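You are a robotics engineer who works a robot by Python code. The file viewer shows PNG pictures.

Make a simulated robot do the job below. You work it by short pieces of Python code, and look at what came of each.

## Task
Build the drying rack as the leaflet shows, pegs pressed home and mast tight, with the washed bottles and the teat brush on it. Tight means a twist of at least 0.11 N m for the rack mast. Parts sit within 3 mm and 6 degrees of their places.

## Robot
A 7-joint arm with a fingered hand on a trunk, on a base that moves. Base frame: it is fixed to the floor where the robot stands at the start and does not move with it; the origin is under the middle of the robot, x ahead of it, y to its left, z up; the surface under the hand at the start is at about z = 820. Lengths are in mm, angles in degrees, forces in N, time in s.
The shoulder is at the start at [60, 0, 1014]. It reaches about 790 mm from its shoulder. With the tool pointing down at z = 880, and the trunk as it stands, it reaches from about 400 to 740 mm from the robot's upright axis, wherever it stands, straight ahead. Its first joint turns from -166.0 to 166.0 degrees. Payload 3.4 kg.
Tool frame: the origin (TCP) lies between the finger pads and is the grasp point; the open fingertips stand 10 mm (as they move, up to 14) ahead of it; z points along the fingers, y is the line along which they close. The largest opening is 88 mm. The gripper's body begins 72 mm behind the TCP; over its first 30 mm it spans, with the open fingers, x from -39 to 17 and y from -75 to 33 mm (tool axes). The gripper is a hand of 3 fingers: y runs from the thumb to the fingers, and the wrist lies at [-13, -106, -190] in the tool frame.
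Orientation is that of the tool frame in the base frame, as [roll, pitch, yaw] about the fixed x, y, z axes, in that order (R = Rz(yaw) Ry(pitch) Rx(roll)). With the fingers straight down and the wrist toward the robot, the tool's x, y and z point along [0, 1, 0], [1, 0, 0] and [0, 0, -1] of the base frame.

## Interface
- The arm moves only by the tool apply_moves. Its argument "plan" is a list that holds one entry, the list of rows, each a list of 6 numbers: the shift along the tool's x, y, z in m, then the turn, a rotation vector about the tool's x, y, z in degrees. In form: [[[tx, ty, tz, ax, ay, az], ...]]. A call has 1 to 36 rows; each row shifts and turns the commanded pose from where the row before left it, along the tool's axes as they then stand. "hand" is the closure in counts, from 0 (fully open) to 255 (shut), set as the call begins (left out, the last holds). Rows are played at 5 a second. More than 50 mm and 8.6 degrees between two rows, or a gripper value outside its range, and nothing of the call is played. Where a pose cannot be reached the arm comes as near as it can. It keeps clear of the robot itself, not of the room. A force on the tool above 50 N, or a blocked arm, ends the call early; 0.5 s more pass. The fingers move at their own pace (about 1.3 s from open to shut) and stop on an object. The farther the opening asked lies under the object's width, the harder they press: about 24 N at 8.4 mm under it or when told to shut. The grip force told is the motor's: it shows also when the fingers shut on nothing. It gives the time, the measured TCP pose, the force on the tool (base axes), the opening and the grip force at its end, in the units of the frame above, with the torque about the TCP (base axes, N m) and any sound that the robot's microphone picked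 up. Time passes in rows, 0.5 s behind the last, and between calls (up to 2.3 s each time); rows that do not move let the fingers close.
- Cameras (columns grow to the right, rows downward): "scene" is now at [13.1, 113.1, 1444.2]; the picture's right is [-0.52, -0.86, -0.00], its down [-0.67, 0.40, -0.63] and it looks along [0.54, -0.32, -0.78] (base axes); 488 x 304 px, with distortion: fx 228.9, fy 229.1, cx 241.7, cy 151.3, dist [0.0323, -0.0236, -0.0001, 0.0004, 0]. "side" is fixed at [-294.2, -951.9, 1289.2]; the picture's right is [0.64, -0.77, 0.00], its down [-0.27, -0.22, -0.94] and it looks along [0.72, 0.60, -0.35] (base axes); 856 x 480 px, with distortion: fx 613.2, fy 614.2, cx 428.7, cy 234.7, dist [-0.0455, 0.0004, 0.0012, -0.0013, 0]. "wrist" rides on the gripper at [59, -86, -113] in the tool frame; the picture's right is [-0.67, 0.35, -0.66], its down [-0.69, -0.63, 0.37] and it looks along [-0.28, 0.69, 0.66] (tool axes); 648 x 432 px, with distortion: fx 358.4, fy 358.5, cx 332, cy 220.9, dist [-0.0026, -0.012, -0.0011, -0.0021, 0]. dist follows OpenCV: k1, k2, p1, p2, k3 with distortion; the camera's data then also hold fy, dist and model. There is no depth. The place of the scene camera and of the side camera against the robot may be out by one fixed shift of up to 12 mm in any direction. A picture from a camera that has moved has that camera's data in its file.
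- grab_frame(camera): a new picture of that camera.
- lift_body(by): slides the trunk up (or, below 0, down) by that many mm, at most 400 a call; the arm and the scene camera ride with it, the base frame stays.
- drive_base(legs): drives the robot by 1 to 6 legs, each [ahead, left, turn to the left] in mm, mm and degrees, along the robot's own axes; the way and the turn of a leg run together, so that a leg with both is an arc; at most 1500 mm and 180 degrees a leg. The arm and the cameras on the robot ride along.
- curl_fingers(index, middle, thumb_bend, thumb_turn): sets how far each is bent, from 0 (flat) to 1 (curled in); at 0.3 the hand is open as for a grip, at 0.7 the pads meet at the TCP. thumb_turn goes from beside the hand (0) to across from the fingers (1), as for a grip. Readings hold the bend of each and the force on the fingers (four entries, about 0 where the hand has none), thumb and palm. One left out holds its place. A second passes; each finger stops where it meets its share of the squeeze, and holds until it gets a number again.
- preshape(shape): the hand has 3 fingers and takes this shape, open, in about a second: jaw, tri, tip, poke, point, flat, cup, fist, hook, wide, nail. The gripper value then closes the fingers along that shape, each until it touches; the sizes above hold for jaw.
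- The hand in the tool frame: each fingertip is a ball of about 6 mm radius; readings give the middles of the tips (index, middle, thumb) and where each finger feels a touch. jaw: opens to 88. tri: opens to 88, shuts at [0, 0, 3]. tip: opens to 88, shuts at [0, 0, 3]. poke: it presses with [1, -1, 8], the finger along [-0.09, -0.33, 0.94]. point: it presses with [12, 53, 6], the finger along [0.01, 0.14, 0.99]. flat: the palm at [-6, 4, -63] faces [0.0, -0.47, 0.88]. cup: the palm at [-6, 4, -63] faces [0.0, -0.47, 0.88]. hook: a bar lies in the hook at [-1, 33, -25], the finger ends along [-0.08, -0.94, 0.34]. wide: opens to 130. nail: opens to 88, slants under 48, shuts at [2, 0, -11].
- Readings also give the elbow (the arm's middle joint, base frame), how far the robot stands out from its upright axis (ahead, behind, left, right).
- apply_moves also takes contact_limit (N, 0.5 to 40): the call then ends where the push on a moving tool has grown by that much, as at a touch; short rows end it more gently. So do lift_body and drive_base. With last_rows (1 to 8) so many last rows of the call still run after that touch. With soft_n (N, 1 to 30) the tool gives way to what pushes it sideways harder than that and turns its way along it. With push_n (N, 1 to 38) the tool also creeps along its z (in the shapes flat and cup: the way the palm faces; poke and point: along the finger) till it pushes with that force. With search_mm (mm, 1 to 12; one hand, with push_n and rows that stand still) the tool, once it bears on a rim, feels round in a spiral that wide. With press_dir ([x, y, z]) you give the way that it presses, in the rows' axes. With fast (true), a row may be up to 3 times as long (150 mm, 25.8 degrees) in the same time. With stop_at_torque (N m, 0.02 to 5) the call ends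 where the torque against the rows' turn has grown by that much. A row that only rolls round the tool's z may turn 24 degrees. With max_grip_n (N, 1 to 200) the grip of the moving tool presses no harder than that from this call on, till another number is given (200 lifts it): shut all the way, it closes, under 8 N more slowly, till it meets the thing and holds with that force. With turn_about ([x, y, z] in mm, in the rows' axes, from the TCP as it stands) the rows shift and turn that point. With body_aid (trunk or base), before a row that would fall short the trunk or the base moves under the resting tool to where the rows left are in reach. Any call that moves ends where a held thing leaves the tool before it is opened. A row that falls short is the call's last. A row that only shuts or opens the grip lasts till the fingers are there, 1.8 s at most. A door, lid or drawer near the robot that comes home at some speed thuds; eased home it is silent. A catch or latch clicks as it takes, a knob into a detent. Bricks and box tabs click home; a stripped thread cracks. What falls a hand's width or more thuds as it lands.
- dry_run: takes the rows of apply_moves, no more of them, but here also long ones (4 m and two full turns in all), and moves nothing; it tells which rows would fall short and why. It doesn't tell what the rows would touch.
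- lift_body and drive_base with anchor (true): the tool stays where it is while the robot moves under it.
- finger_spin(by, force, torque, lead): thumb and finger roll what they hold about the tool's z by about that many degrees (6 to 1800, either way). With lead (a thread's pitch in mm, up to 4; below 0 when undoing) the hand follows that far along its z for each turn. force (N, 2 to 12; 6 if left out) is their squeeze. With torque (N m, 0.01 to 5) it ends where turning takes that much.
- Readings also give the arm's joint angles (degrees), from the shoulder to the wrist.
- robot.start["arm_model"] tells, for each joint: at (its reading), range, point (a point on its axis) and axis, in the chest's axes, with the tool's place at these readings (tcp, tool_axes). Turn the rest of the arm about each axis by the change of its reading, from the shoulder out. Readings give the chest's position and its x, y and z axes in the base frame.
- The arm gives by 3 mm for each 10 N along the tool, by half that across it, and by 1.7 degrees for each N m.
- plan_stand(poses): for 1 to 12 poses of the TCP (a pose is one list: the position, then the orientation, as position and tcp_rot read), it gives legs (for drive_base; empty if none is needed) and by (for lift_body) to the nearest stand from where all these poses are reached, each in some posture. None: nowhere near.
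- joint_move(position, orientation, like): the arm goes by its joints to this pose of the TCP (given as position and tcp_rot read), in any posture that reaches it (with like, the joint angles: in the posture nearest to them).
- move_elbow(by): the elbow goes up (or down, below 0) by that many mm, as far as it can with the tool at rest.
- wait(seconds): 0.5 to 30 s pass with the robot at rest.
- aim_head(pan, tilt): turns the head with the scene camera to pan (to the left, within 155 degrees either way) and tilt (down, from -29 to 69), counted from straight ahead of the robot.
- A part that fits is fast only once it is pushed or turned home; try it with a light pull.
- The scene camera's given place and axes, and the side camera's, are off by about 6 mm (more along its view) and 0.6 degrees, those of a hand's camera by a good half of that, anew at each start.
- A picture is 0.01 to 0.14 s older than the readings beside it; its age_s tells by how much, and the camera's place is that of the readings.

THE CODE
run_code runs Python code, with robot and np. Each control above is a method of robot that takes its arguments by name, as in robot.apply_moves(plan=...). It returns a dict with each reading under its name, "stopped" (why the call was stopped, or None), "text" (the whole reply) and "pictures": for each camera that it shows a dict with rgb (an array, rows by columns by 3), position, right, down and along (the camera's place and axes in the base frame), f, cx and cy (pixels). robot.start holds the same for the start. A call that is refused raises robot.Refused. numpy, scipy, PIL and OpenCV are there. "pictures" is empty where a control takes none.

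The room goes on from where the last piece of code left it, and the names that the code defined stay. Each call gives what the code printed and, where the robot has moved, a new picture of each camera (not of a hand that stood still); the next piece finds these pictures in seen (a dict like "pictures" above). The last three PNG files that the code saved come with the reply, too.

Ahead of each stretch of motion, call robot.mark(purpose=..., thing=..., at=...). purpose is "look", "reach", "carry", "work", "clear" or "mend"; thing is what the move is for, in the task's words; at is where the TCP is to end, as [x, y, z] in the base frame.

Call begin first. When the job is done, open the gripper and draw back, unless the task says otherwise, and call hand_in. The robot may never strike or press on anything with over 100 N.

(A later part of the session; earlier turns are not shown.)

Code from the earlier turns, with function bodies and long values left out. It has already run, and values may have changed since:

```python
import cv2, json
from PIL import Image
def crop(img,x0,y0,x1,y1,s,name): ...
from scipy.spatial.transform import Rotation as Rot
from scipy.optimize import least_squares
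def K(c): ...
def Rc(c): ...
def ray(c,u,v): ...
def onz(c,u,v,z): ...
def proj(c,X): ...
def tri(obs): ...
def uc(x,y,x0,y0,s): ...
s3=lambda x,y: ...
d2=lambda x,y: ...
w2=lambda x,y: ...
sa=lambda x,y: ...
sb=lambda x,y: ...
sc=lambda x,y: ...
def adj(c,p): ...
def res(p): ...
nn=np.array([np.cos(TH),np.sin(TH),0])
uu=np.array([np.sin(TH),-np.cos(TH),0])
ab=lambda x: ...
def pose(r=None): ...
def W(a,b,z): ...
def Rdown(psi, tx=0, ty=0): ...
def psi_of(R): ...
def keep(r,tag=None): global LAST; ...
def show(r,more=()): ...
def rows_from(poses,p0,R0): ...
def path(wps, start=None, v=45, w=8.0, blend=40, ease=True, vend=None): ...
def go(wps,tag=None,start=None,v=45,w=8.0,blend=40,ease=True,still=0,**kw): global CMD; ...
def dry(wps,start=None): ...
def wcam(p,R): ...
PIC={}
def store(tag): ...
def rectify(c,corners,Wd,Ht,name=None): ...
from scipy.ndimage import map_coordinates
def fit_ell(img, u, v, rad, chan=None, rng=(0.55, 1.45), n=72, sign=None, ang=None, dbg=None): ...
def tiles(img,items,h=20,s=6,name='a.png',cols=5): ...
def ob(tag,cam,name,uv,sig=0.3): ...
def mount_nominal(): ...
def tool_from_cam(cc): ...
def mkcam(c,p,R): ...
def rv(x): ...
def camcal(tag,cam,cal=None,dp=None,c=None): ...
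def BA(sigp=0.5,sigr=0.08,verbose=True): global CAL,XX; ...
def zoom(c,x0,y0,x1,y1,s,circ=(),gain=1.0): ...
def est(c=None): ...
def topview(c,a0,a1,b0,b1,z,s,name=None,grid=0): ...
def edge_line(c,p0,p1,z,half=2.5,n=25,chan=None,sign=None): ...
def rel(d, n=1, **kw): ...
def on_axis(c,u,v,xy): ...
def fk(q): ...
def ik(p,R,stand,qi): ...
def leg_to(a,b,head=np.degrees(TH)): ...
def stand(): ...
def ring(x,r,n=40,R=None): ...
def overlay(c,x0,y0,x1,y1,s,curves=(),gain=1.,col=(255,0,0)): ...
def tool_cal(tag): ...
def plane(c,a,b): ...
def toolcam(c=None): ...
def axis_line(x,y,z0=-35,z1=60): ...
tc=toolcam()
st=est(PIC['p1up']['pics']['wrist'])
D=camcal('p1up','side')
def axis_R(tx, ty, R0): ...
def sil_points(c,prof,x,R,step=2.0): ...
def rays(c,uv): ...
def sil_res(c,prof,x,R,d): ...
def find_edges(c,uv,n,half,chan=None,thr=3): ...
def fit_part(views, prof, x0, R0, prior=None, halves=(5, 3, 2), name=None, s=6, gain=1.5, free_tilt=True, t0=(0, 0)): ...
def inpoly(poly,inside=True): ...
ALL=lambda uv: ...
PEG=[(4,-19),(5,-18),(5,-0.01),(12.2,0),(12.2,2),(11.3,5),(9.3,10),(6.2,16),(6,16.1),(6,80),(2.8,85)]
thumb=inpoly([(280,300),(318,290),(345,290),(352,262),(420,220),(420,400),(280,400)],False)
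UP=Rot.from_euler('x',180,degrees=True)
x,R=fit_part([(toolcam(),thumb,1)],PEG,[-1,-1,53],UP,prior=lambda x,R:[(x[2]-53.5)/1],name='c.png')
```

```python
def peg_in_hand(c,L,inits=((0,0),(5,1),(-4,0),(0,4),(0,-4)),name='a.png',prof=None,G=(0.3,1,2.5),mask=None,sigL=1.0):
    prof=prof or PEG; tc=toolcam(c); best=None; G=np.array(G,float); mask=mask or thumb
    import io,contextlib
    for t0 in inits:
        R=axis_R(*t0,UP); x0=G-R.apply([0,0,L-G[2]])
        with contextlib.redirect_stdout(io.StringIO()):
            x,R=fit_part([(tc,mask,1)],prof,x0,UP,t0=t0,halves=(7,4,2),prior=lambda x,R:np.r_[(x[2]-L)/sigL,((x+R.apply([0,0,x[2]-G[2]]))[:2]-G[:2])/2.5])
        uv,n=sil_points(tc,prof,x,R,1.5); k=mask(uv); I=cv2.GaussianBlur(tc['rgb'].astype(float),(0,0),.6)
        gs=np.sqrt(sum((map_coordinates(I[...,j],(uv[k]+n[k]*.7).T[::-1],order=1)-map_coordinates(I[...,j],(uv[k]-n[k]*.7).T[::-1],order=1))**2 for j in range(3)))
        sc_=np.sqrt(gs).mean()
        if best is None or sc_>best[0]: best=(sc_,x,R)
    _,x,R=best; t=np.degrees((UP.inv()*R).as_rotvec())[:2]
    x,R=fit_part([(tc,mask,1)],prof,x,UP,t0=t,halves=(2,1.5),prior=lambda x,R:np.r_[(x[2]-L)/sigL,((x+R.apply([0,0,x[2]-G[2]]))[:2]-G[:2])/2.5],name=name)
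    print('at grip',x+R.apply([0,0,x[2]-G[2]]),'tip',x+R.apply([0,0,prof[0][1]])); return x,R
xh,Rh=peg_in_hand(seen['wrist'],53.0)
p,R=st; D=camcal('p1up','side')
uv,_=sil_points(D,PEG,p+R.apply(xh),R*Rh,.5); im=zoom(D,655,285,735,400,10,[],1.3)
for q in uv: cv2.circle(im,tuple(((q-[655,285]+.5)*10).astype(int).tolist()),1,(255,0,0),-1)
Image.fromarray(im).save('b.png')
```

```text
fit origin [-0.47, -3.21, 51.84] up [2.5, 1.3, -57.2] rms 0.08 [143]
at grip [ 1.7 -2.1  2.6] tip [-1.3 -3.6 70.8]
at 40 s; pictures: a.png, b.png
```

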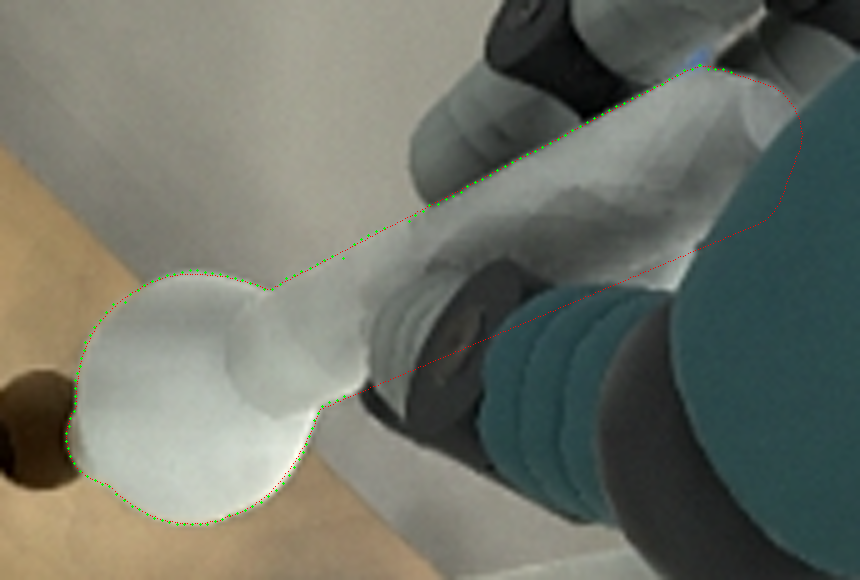

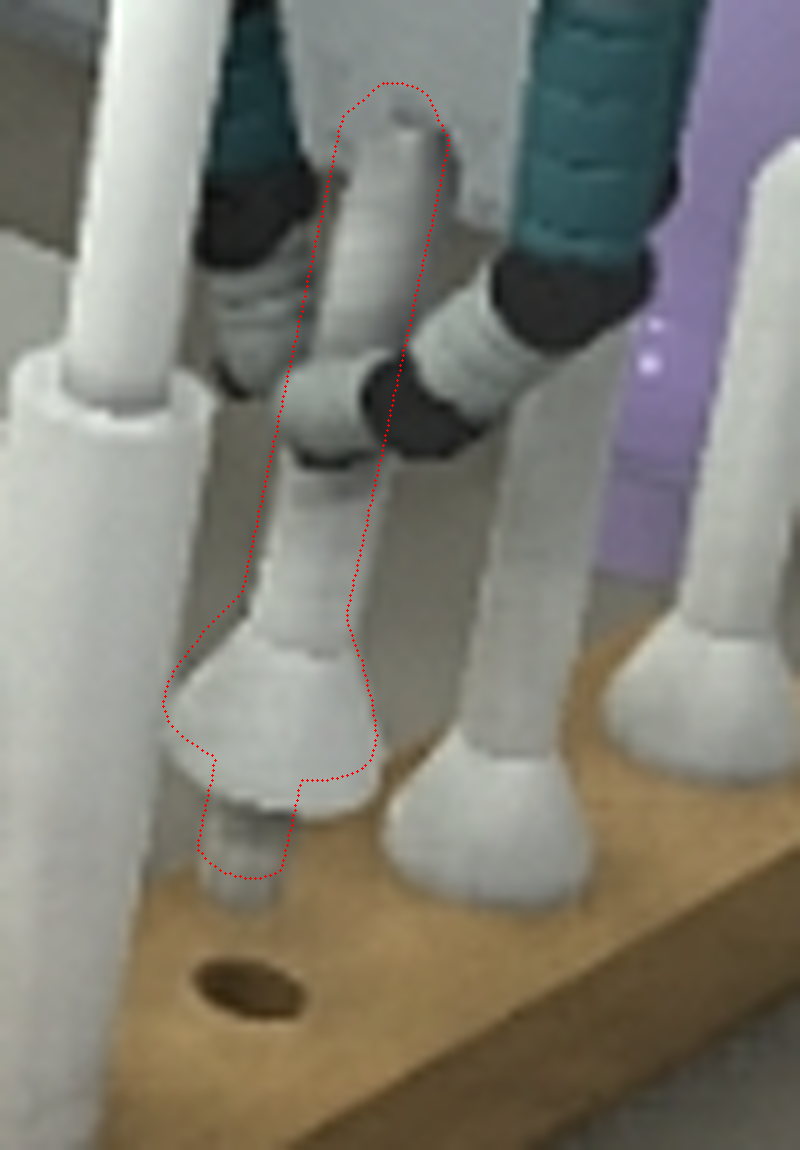

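```python
xh,Rh=peg_in_hand(seen['wrist'],53.7,sigL=0.2)
def align(Rh):
    u=Rh.as_matrix()[:,2]; ax=np.cross(u,[0,0,-1.]); s=np.linalg.norm(ax)
    return Rot.from_rotvec(ax/s*np.arcsin(s)) if s>1e-9 else Rot.identity()
def tool_for(pt,psi,xh,Rh,h=0):
    R=Rdown(psi)*align(Rh); return np.array(pt)-R.apply(xh+Rh.apply([0,0,h])),R
H1=XX['h1'].copy(); ZM=848.5
wp=[(W(570,582,975),Rdown(-75)),(W(400,520,1000),Rdown(-35)),(W(-100,400,990),Rdown(35)),tool_for([H1[0],H1[1],ZM+36],58,xh,Rh,-19),tool_for([H1[0],H1[1],ZM+18],58,xh,Rh,-19)]
def dry(wps,start=None,**kw):
    rows,out=path(wps,start,**kw); r=robot.dry_run(plan=[rows[:36]]); print(len(rows),r['text'].split('fingertips at')[0]); return 'every row is in reach' in r['text']
if dry(wp,st,blend=35):
    r=go(wp,'h1hover',start=st,blend=35,still=1); show(r,['joint angles','finger forces','fingertips'])
```

```text
fit origin [-1.09, -2.4, 53.65] up [2.2, 1.9, -57.2] rms 0.14 [144]
at grip [ 0.9 -0.7  2.6] tip [-1.8 -3.  72.6]
24 every row is in reach

t 46.7 stop: None | ab [-275.8  359.4  934.9] psi 57.7 z-axis [-2.6 -1.1] F [-0.3 -0.4 -0.3] T [0.01, -0.01, -0.03] w 0.3 gf 11.3
   > touch: [[3.8, 8.7, 4.0], -, [-3.0, -1.3, 0.8]]
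t 46.7 stop: None | ab [-275.8  359.4  934.9] psi 57.7 z-axis [-2.6 -1.1] F [-0.3 -0.4 -0.3] T [0.01, -0.01, -0.03] w 0.3 gf 11.3
   joint angles [-61.3, 62.8, 16.0, 40.4, -25.0, 40.4, 20.4]
   finger forces [15.1, 0.1, 0.0, 0.0, 13.2, 0.1]
   fingertips [[7.0, 9.4, 4.3], [-9.3, -1.8, 1.3], [-3.2, -4.8, 1.3]]
   > touch: [[3.8, 8.7, 4.0], -, [-3.0, -1.3, 0.8]]
at 47 s; pictures: scene, wrist, side, a.png
```

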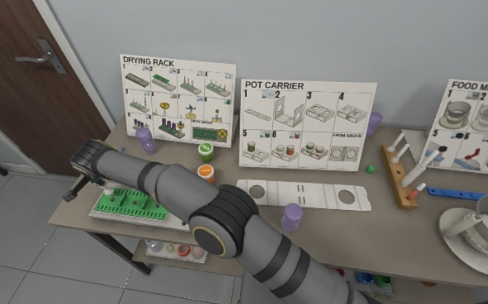

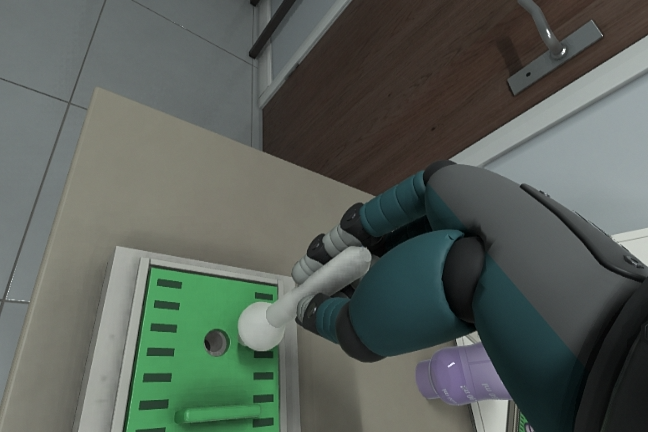

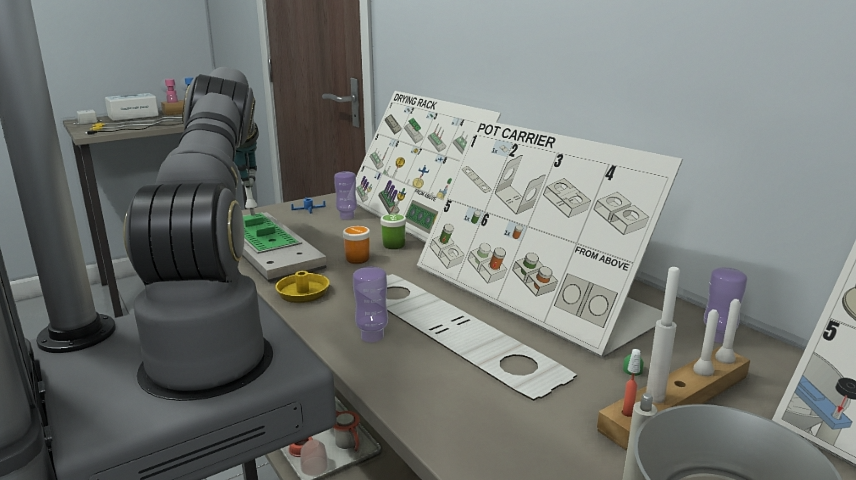

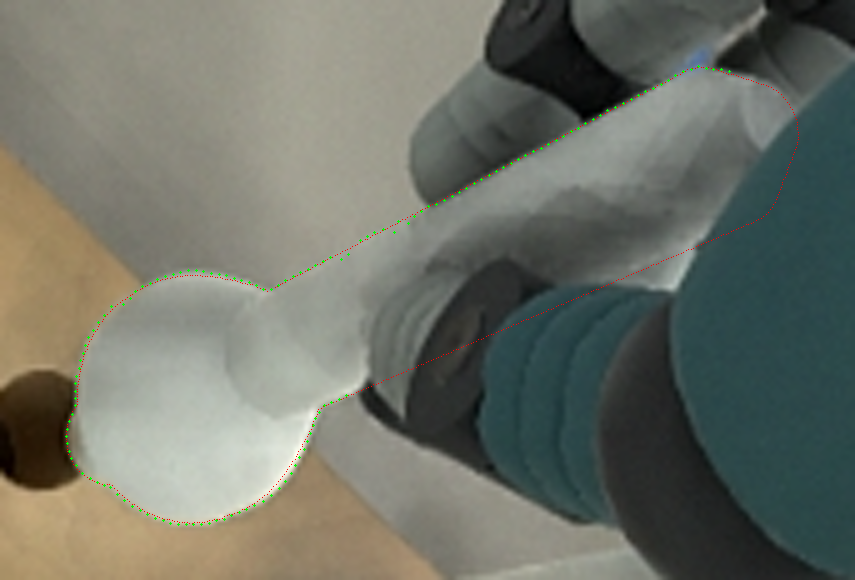

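```python
store('h1hover'); st=est(PIC['h1hover']['pics']['wrist']); print(ab(st[0]))
tc=toolcam()
Image.fromarray(overlay(tc,195,230,385,370,7,[],1.3)).save('b.png')
thumb2=inpoly([(291,312),(318,292),(345,290),(372,268),(420,220),(420,400),(291,400)],False)
xh,Rh=peg_in_hand(seen['wrist'],52.5,inits=((0,10),(6,10),(-6,12),(0,15),(8,5)),G=(-1,3,2.5),mask=thumb2)
p,R=st; D=camcal('h1hover','side')
uv,_=sil_points(D,PEG,p+R.apply(xh),R*Rh,.5); im=zoom(D,225,145,295,240,11,[],1.3)
for q in uv: cv2.circle(im,tuple(((q-[225,145]+.5)*11).astype(int).tolist()),1,(255,0,0),-1)
Image.fromarray(im).save('c.png')
```

```text
h1hover cam in tool [  59.   -85.6 -113.5]
[-276.2  359.9  935.2]
fit origin [-6.82, -0.49, 52.13] up [7.7, 3.7, -56.7] rms 0.12 [165]
at grip [-0.1  2.7  3.1] tip [-9.4 -1.7 70.9]
at 47 s; pictures: b.png, a.png, c.png
```

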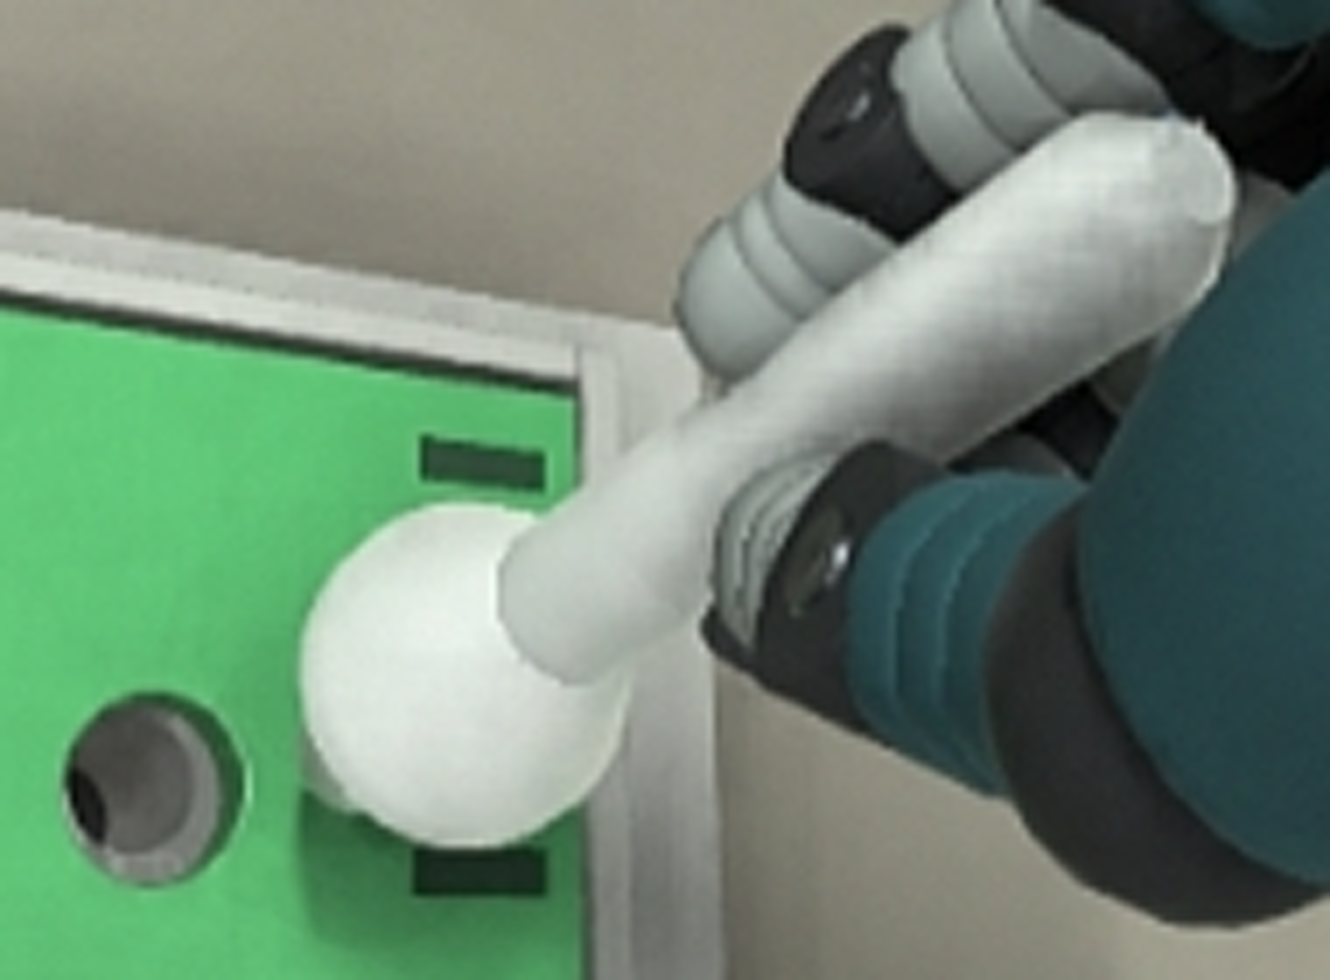

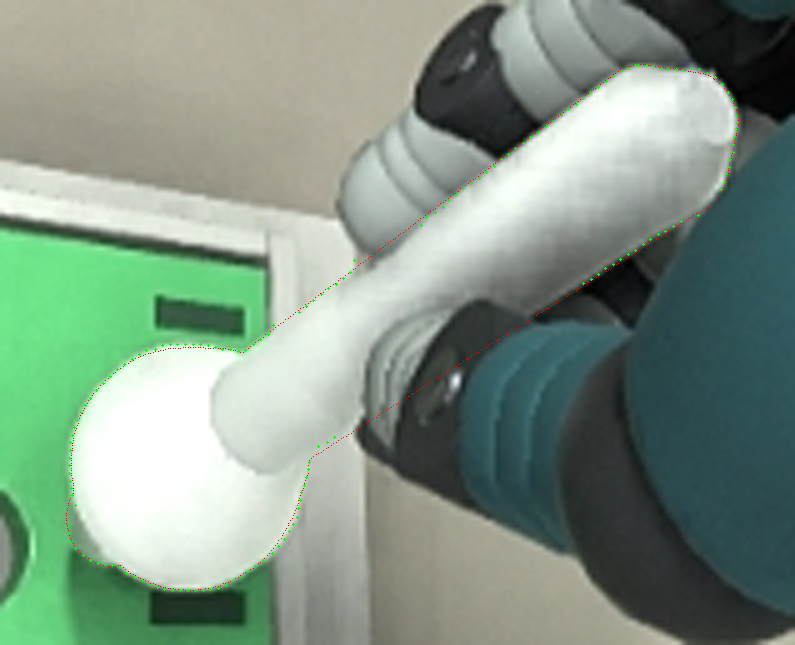

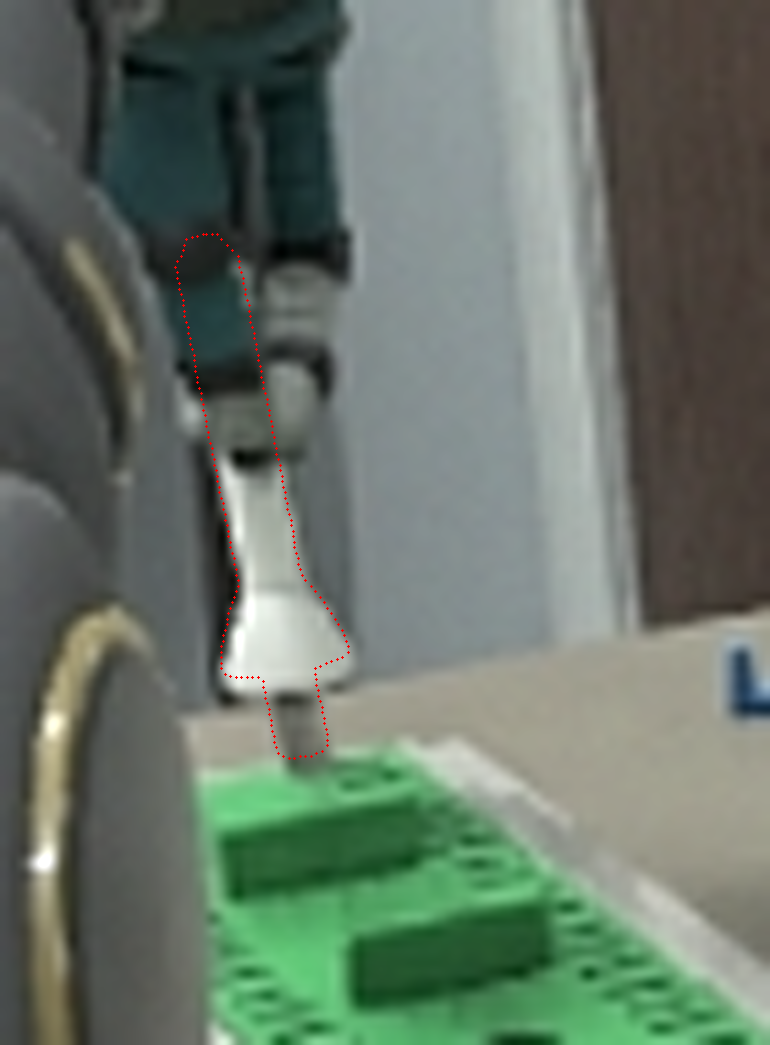

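```python
SL=np.array([[-102+12*i,s*29.5,0] for i in range(18) for s in(-1,1)],float)
MATW=(np.array([*(XX['h2'][:2]),848.5])+W(.8,0,0),Rot.from_matrix(np.c_[uu,nn,[0,0,1]])*rv([0,0,-.45]))
def mat_in_tool(c,st,name=None):
    tc=toolcam(c); p,R=st; x=R.inv().apply(MATW[0]-p); Rm=R.inv()*MATW[1]; x0,R0=x.copy(),Rm
    I=c['rgb'].astype(float); Gc=cv2.GaussianBlur(I[...,1],(0,0),.5); green=(I[...,1]-(I[...,0]+I[...,2])/2)/(I.mean(2)+5)
    for it in range(3):
        P3=[];P2=[]
        for s in SL:
            gx,gy=np.meshgrid(np.arange(-5.5,5.51,.25),np.arange(-9.5,9.51,.25)); g=np.c_[gx.ravel(),gy.ravel(),0*gx.ravel()]+s
            q=x+Rm.apply(g)
            if ((q[0]-tc['position'])@tc['along'])<50: continue
            uv=proj(tc,q)
            if uv.min()<1 or uv[:,0].max()>646 or uv[:,1].max()>430: continue
            v=map_coordinates(Gc,uv.T[::-1],order=1).reshape(gx.shape); gr=map_coordinates(green,uv.T[::-1],order=1).reshape(gx.shape)
            hi=np.percentile(v,70); lo=np.percentile(v,8); m=(v<(hi+lo)/2).astype(np.uint8); nl,lab,stt,cen=cv2.connectedComponentsWithStats(m)
            if nl<2 or hi<1.4*lo: continue
            j=1+stt[1:,4].argmax(); wv,hv,ar=stt[j,2]*.25,stt[j,3]*.25,stt[j,4]/16
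            if not(3.2<wv<5.8 and 12<hv<14.8 and 42<ar<64) or (gr[cv2.dilate((lab==j).astype(np.uint8),np.ones((9,9)))>0]<.12).mean()>.03: continue
            cxy=np.array([-5.5,-9.5])+cen[j]*.25; P3.append(s); P2.append(proj(tc,x+Rm.apply(s+np.r_[cxy,0]))[0])
        P3,P2=np.array(P3),np.array(P2)
        if len(P3)<3: print('few slots'); break
        f=lambda v:np.r_[((proj(tc,x0+v[:3]+(rv(v[3:])*R0).apply(P3-P3.mean(0))+R0.apply(P3.mean(0)))-P2)/.15).ravel(),v[:3]/2,v[3:]/np.array([.2,.2,.4])]
        so=least_squares(f,np.zeros(6),loss='soft_l1'); v=so.x; Rm=rv(v[3:])*R0; x=x0+v[:3]+R0.apply(P3.mean(0))-Rm.apply(P3.mean(0))
    print('slots',len(P3),'corr',np.round(v,2).tolist(),'rms px %.2f'%(np.std(so.fun[:-6])*.15))
    return x,Rm
def mat_view(c,x,Rm,a0,z,hw=12,s=30,circ=()):
    tc=toolcam(c); im=rectify(tc,[x+Rm.apply([a0+i*hw,j*hw,z]) for i,j in((-1,1),(1,1),(1,-1),(-1,-1))],2*hw*s+1,2*hw*s+1)
    for (da,db,r) in circ: cv2.circle(im,(int((hw+da)*s),int((hw-db)*s)),int(r*s),(255,0,0),1)
    return im
xm,Rm=mat_in_tool(seen['wrist'],st)
Image.fromarray(np.hstack([mat_view(seen['wrist'],xm,Rm,-72,0,circ=[(0,0,7.5)]),mat_view(seen['wrist'],xm,Rm,-72,-4,circ=[(0,0,5.4)])])).save('b.png')
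print('hole in tool',xm+Rm.apply([-72,0,0]))
g=robot.grab_frame(camera='wrist'); print(g['text']); c2=g['pictures']['wrist']
xh,Rh=peg_in_hand(c2,53.0,inits=((4,8),(0,10),(6,12)),G=(-1,3,2.5),mask=thumb2,sigL=.4)
```

```text
slots 9 corr [-0.3, -0.23, -0.33, -0.04, 0.18, -0.11] rms px 0.15
hole in tool [-2.3 -7.  86.2]
taken
fit origin [-7.07, -0.18, 52.82] up [7.6, 4.0, -56.6] rms 0.11 [171]
at grip [-0.4  3.4  3.1] tip [-9.6 -1.5 71.6]
at 47 s; pictures: b.png, a.png
```

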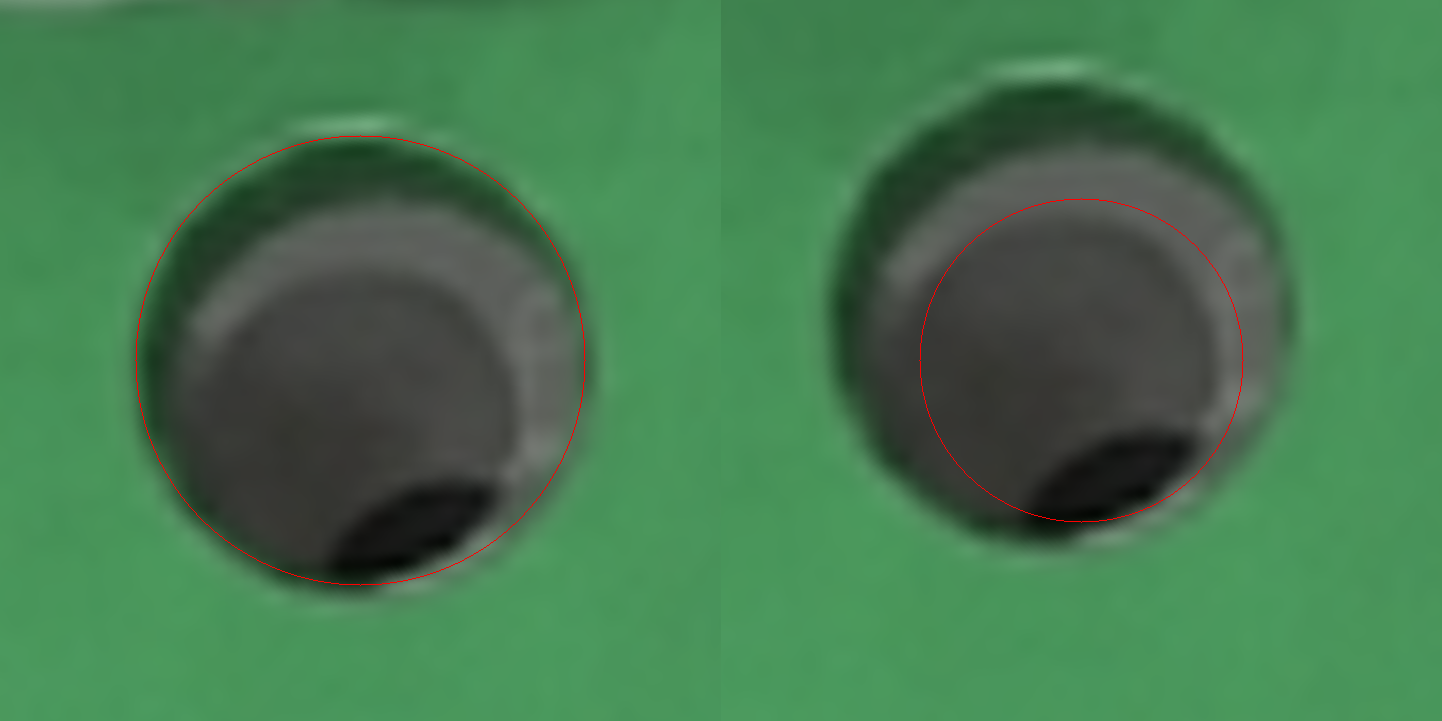

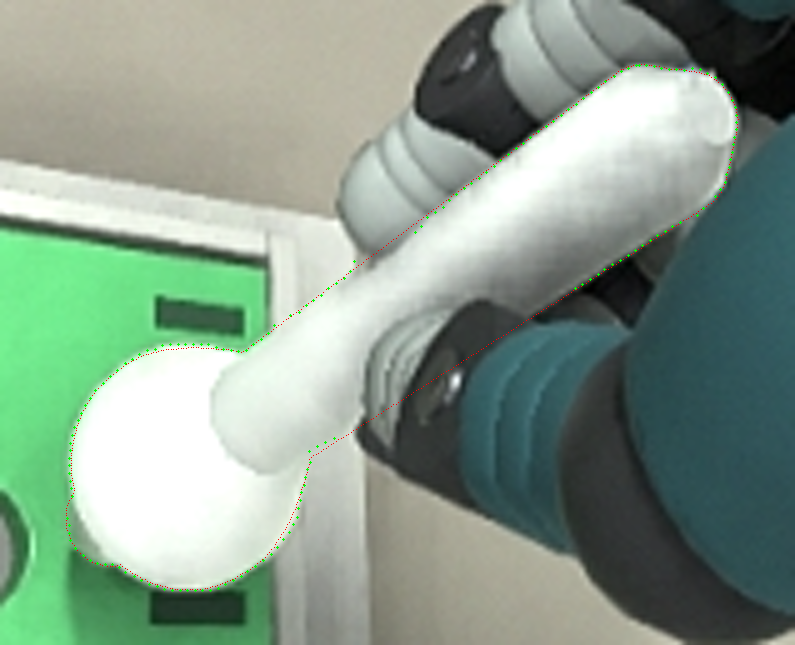

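```python
def minrot(u,v):
    u=u/np.linalg.norm(u); v=v/np.linalg.norm(v); ax=np.cross(u,v); s=np.linalg.norm(ax)
    return Rot.from_rotvec(ax/s*np.arctan2(s,u@v)) if s>1e-9 else Rot.identity()
I0=(np.zeros(3),Rot.identity())
def aim(xh,Rh,htip,Hh,n,gap,turn=1.0):
    Rn=minrot(Rh.as_matrix()[:,2],n); Rn=Rot.from_rotvec(Rn.as_rotvec()*turn)
    return Hh+gap*n-Rn.apply(xh+Rh.apply([0,0,htip])),Rn
HO={1:[-72.75,-0.6,0],2:[-0.75,-0.4,0],3:[71.25,-0.3,0]}
Hh=xm+Rm.apply(HO[1]); n=Rm.as_matrix()[:,2]
tg=aim(xh,Rh,-19,Hh,n,7); print(tg[0],np.degrees(tg[1].as_rotvec()))
r=go([tg],'h1aim',start=I0,v=12,w=3,still=1); show(r,['finger forces','fingertips'])
c2=robot.grab_frame(camera='wrist')['pictures']['wrist']; st=est(c2)
xh,Rh=peg_in_hand(c2,53.0,inits=((4,8),(0,10),(6,12)),G=(-1,3,2.5),mask=thumb2,sigL=.4)
xm,Rm=mat_in_tool(c2,st)
print('tip in mat',Rm.inv().apply(xh+Rh.apply([0,0,-19])-xm)-HO[1],'tilt',Rm.inv().apply(Rh.as_matrix()[:,2])*57.3)
```

```text
[ 1.5 -8.2  7. ] [-2.5  5.5  0.1]
t 48.1 stop: None | ab [-269.4  355.3  928.9] psi 57.5 z-axis [-7.6 -4.3] F [ 0.9 -0.8 -0.7] T [-0.01, 0.0, -0.03] w 0.3 gf 10.7
   > touch: [[3.5, 9.1, 4.1], [-5.6, 1.1, 1.7], [-2.7, -0.8, 2.1]]
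t 48.1 stop: None | ab [-269.4  355.3  928.9] psi 57.5 z-axis [-7.6 -4.3] F [ 0.9 -0.8 -0.7] T [-0.01, 0.0, -0.03] w 0.3 gf 10.7
   finger forces [13.9, 10.5, 0.0, 0.0, 11.6, 0.0]
   fingertips [[6.0, 11.2, 4.7], [-8.6, -3.2, 0.7], [-0.9, -5.0, 1.1]]
   > touch: [[3.5, 9.1, 4.1], [-5.6, 1.1, 1.7], [-2.7, -0.8, 2.1]]
fit origin [-10.28, -0.8, 52.5] up [10.9, 4.9, -56.0] rms 0.10 [166]
at grip [-0.8  3.4  3.6] tip [-13.9  -2.4  71.1]
slots 8 corr [-0.06, -0.07, -0.18, 0.06, -0.19, -0.17] rms px 0.22
tip in mat [4.  4.4 7. ] tilt [-2.2 -2.3 57.2]
at 48 s; pictures: scene, wrist, side, a.png
```

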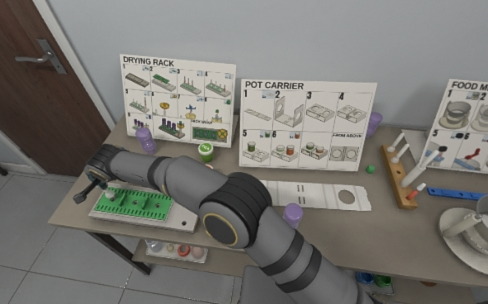

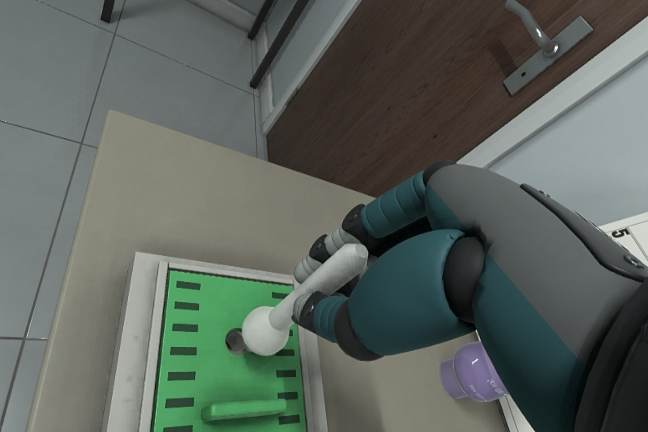

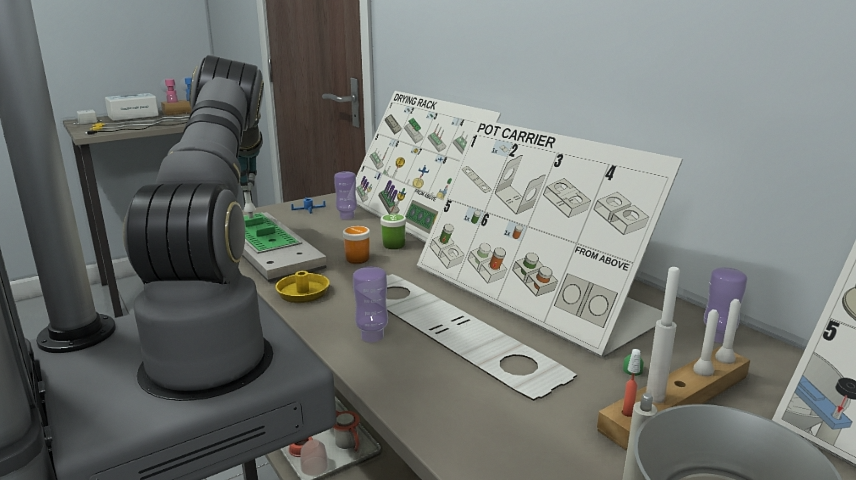

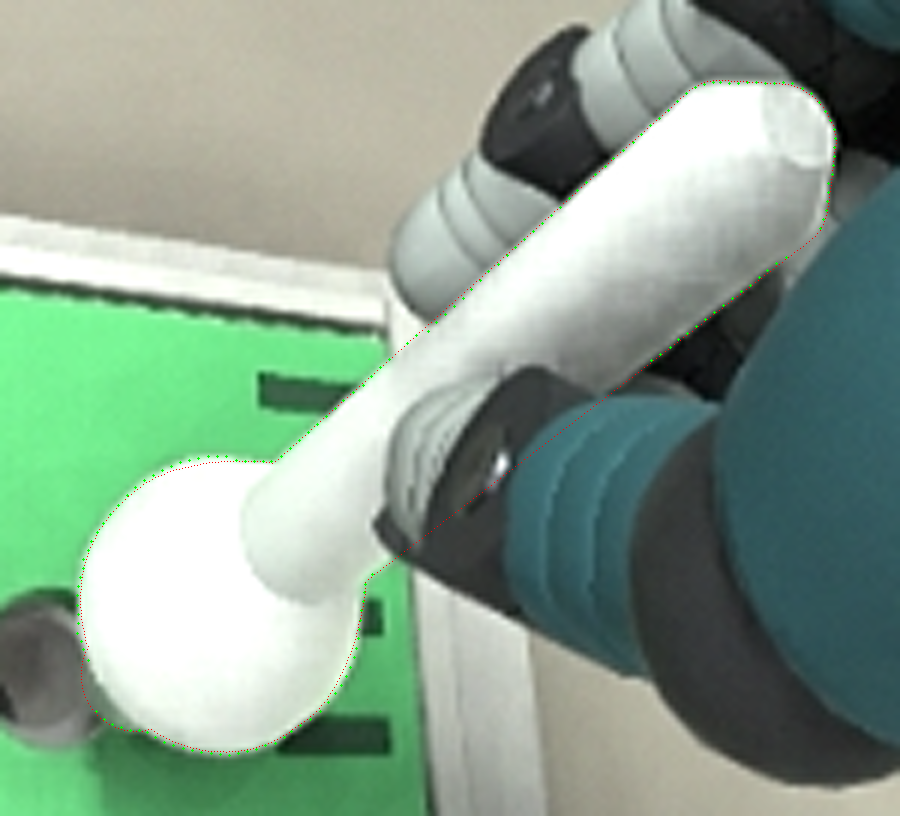

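```python
def meas_peg(k,L,G,mask,inits=None,name='a.png',prof=None):
    global xh,Rh,xm,Rm,st
    c2=robot.grab_frame(camera='wrist')['pictures']['wrist']; st=est(c2)
    t=np.degrees((UP.inv()*Rh).as_rotvec())[:2]
    xh,Rh=peg_in_hand(c2,L,inits=inits or [t,t+[3,0],t+[0,3],t-[0,3],t-[3,0]],G=G,mask=mask,sigL=.4,name=name,prof=prof)
    xm,Rm=mat_in_tool(c2,st); e=Rm.inv().apply(xh+Rh.apply([0,0,-19])-xm)-HO[k]
    print('tip in mat',e,'tilt',Rm.inv().apply(Rh.as_matrix()[:,2])*57.3); return e
tg=aim(xh,Rh,-19,xm+Rm.apply(HO[1]),Rm.as_matrix()[:,2],3.0)
r=go([tg],'h1aim',start=I0,v=10,w=3,max_grip_n=6); show(r,['finger forces','fingertips'])
meas_peg(1,52.5,(-1,3,2.5),thumb2)
```

```text
t 49.3 stop: None | ab [-270.9  352.6  925.5] psi 57.4 z-axis [-10.   -6.4] F [0.6 0.6 2.1] T [0.0, 0.0, -0.02] w 0.3 gf 4.5
   > touch: [[3.3, 8.1, 3.7], -, [-3.4, -1.6, 1.6]]
t 49.3 stop: None | ab [-270.9  352.6  925.5] psi 57.4 z-axis [-10.   -6.4] F [0.6 0.6 2.1] T [0.0, 0.0, -0.02] w 0.3 gf 4.5
   finger forces [8.4, 0.1, 0.0, 0.1, 7.1, 0.0]
   fingertips [[7.2, 11.0, 5.0], [-9.4, -1.6, 0.9], [-1.6, -4.2, 2.1]]
   > touch: [[3.3, 8.1, 3.7], -, [-3.4, -1.6, 1.6]]
fit origin [-9.36, 0.72, 52.33] up [10.5, 2.6, -56.3] rms 0.09 [165]
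at grip [-0.2  3.   3.4] tip [-12.8  -0.2  71. ]
slots 9 corr [0.52, -0.63, -1.06, 0.06, -0.15, -0.15] rms px 0.23
tip in mat [-2.2  0.3  4. ] tilt [ 2.3 -1.  57.2]
at 49 s; pictures: scene, wrist, side, a.png
```

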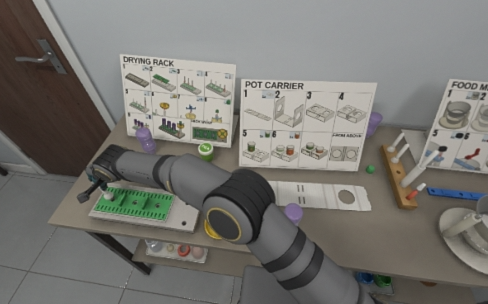

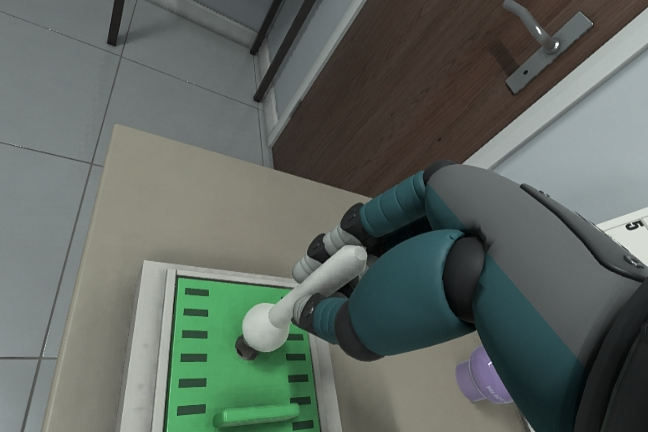

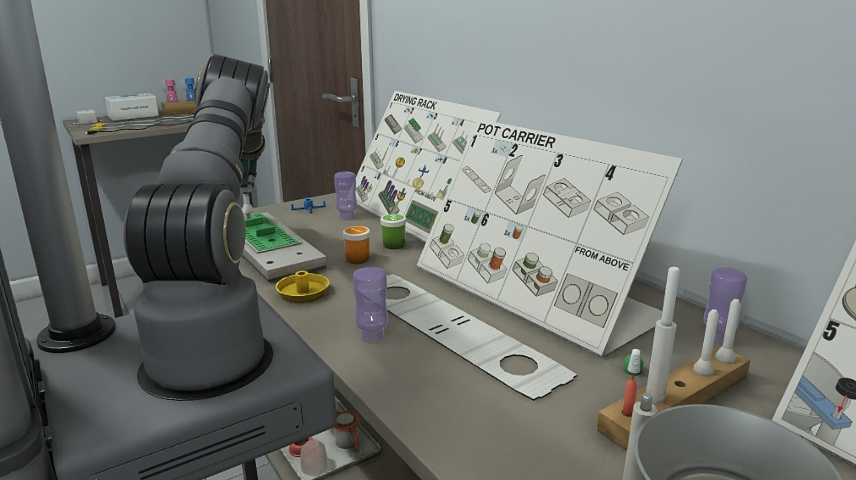

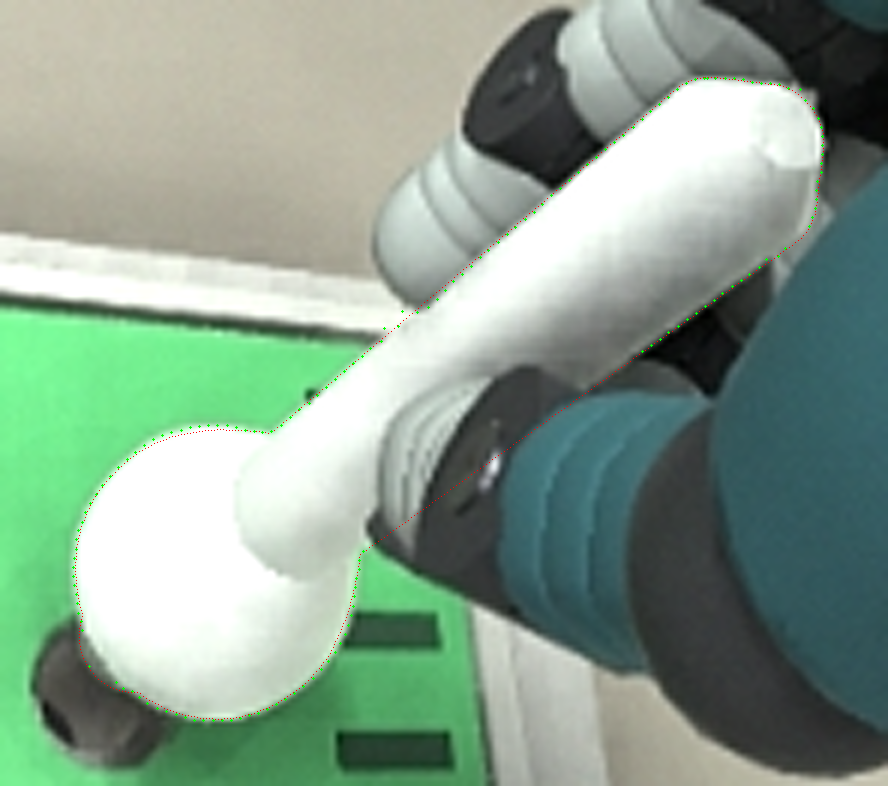

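```python
n=Rm.as_matrix()[:,2]; Hh=xm+Rm.apply(HO[1])
t1=aim(xh,Rh,-19,Hh,n,2.0); t2=aim(xh,Rh,-19,Hh,n,-13.0)
poses=[t1]+[(t1[0]+(t2[0]-t1[0])*i/5,t1[1]) for i in range(1,6)]
r=keep(robot.apply_moves(plan=[rows_from(poses,*I0)],contact_limit=4)); show(r,['finger forces','fingertips'])
meas_peg(1,52.3,(-1,3,2.5),thumb2)
```

```text
t 50.4 stop: stopped in row 3: the force on the tool changed by as much as was asked; the commanded pose now lies on the row's line, as far along as the tool got | ab [-271.3  354.5  924. ] psi 57.2 z-axis [-7.9 -7.5] F [ 0.  -1.1  1.9] T [0.04, -0.01, -0.01] w 0.3 gf 6.2
   finger forces [9.2, 9.1, 0.0, 0.0, 6.8, 0.1]
   fingertips [[7.2, 11.0, 5.0], [-9.4, -1.6, 0.9], [-1.7, -4.3, 1.1]]
   > touch: [[4.3, 8.5, 4.7], [-5.9, 1.0, 2.1], [-3.4, -2.2, 1.0]]
fit origin [-8.86, 2.02, 51.93] up [10.0, 1.3, -56.4] rms 0.11 [160]
at grip [-0.3  3.2  3.3] tip [-12.2   1.6  70.6]
slots 9 corr [0.57, -0.55, -0.7, 0.06, -0.24, -0.1] rms px 0.17
tip in mat [-2.3  0.5  3.8] tilt [ 1.7 -0.1 57.3]
at 50 s; pictures: scene, wrist, side, a.png
```

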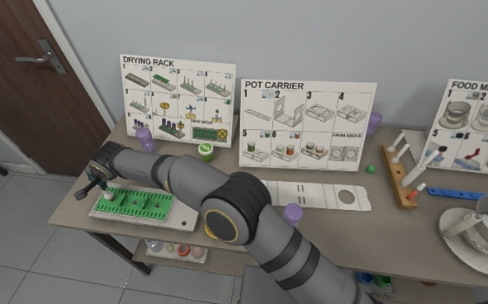

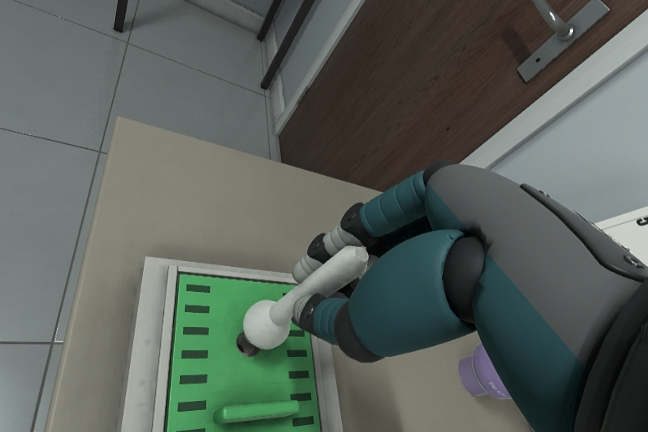

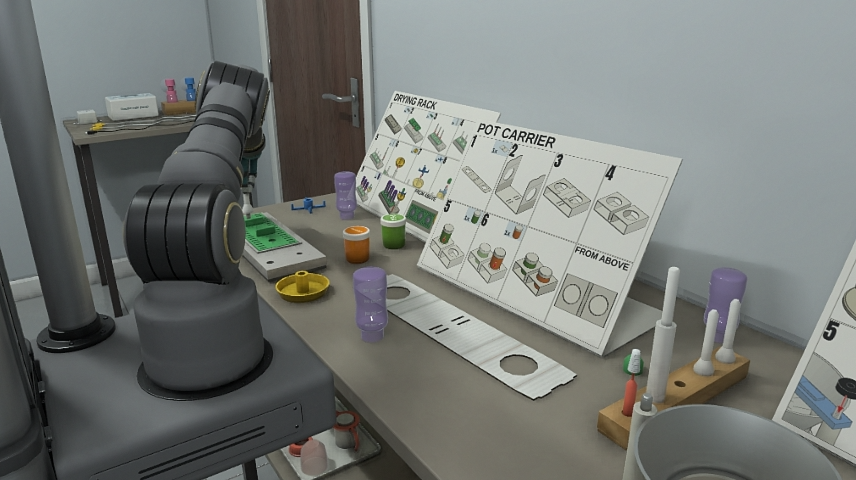

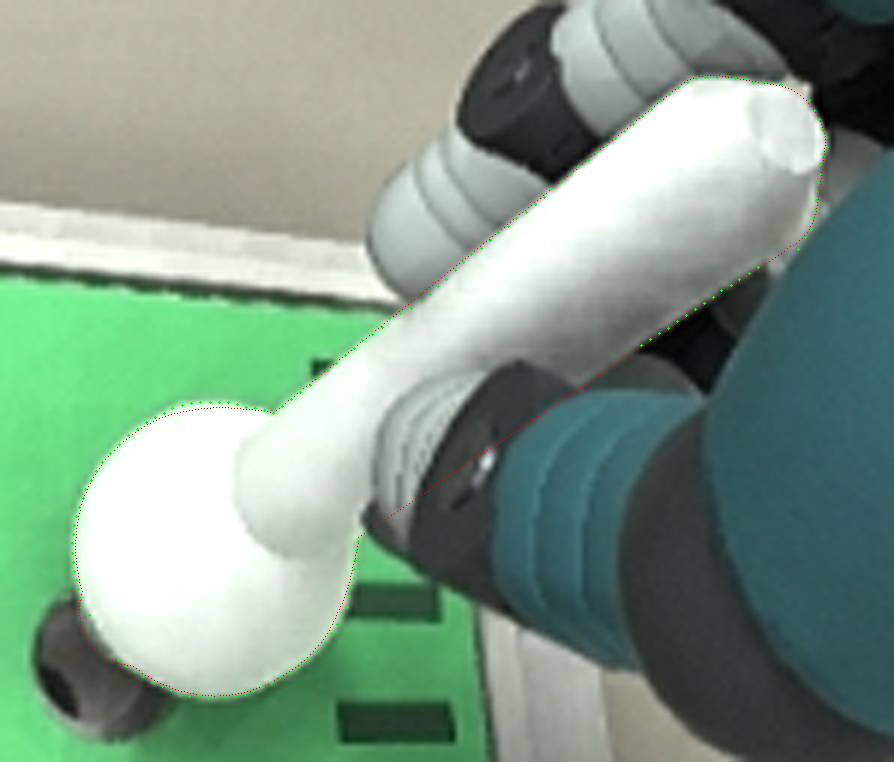

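```python
store('h1touch')
def side_overlay(tag,prof,xh,Rh,box,s=9,st_=None):
    p,R=st_ or est_tag(tag); D=camcal(tag,'side'); uv,_=sil_points(D,prof,p+R.apply(xh),R*Rh,.4); im=zoom(D,*box,s,[(p+R.apply(ft),6) for ft in PIC[tag]['r']['fingertips']],1.3)
    for q in uv: cv2.circle(im,tuple(((q-box[:2]+.5)*s).astype(int).tolist()),1,(0,255,0),-1)
    return im
def est_tag(tag):
    p1,R1=tool_from_cam(PIC[tag]['pics']['wrist']); p2,R2=pose(PIC[tag]['r']); return .5*p1+.5*p2,Rot.concatenate([R1,R2]).mean()
A=side_overlay('p1open',PEG,np.array([.05,1.19,53.66]),UP,(660,300,730,405))
Rr=axis_R(1.9,2.2,UP); B=side_overlay('p1up',PEG,np.array([-1.09,-2.4,53.65]),Rr,(660,285,730,390))
Image.fromarray(np.hstack([A,B])).save('a.png')
Image.fromarray(side_overlay('h1touch',PEG,xh,Rh,(225,150,290,240),11)).save('b.png')
```

```text
h1touch cam in tool [  60.5  -87.4 -113.6]
at 50 s; pictures: a.png, b.png
```

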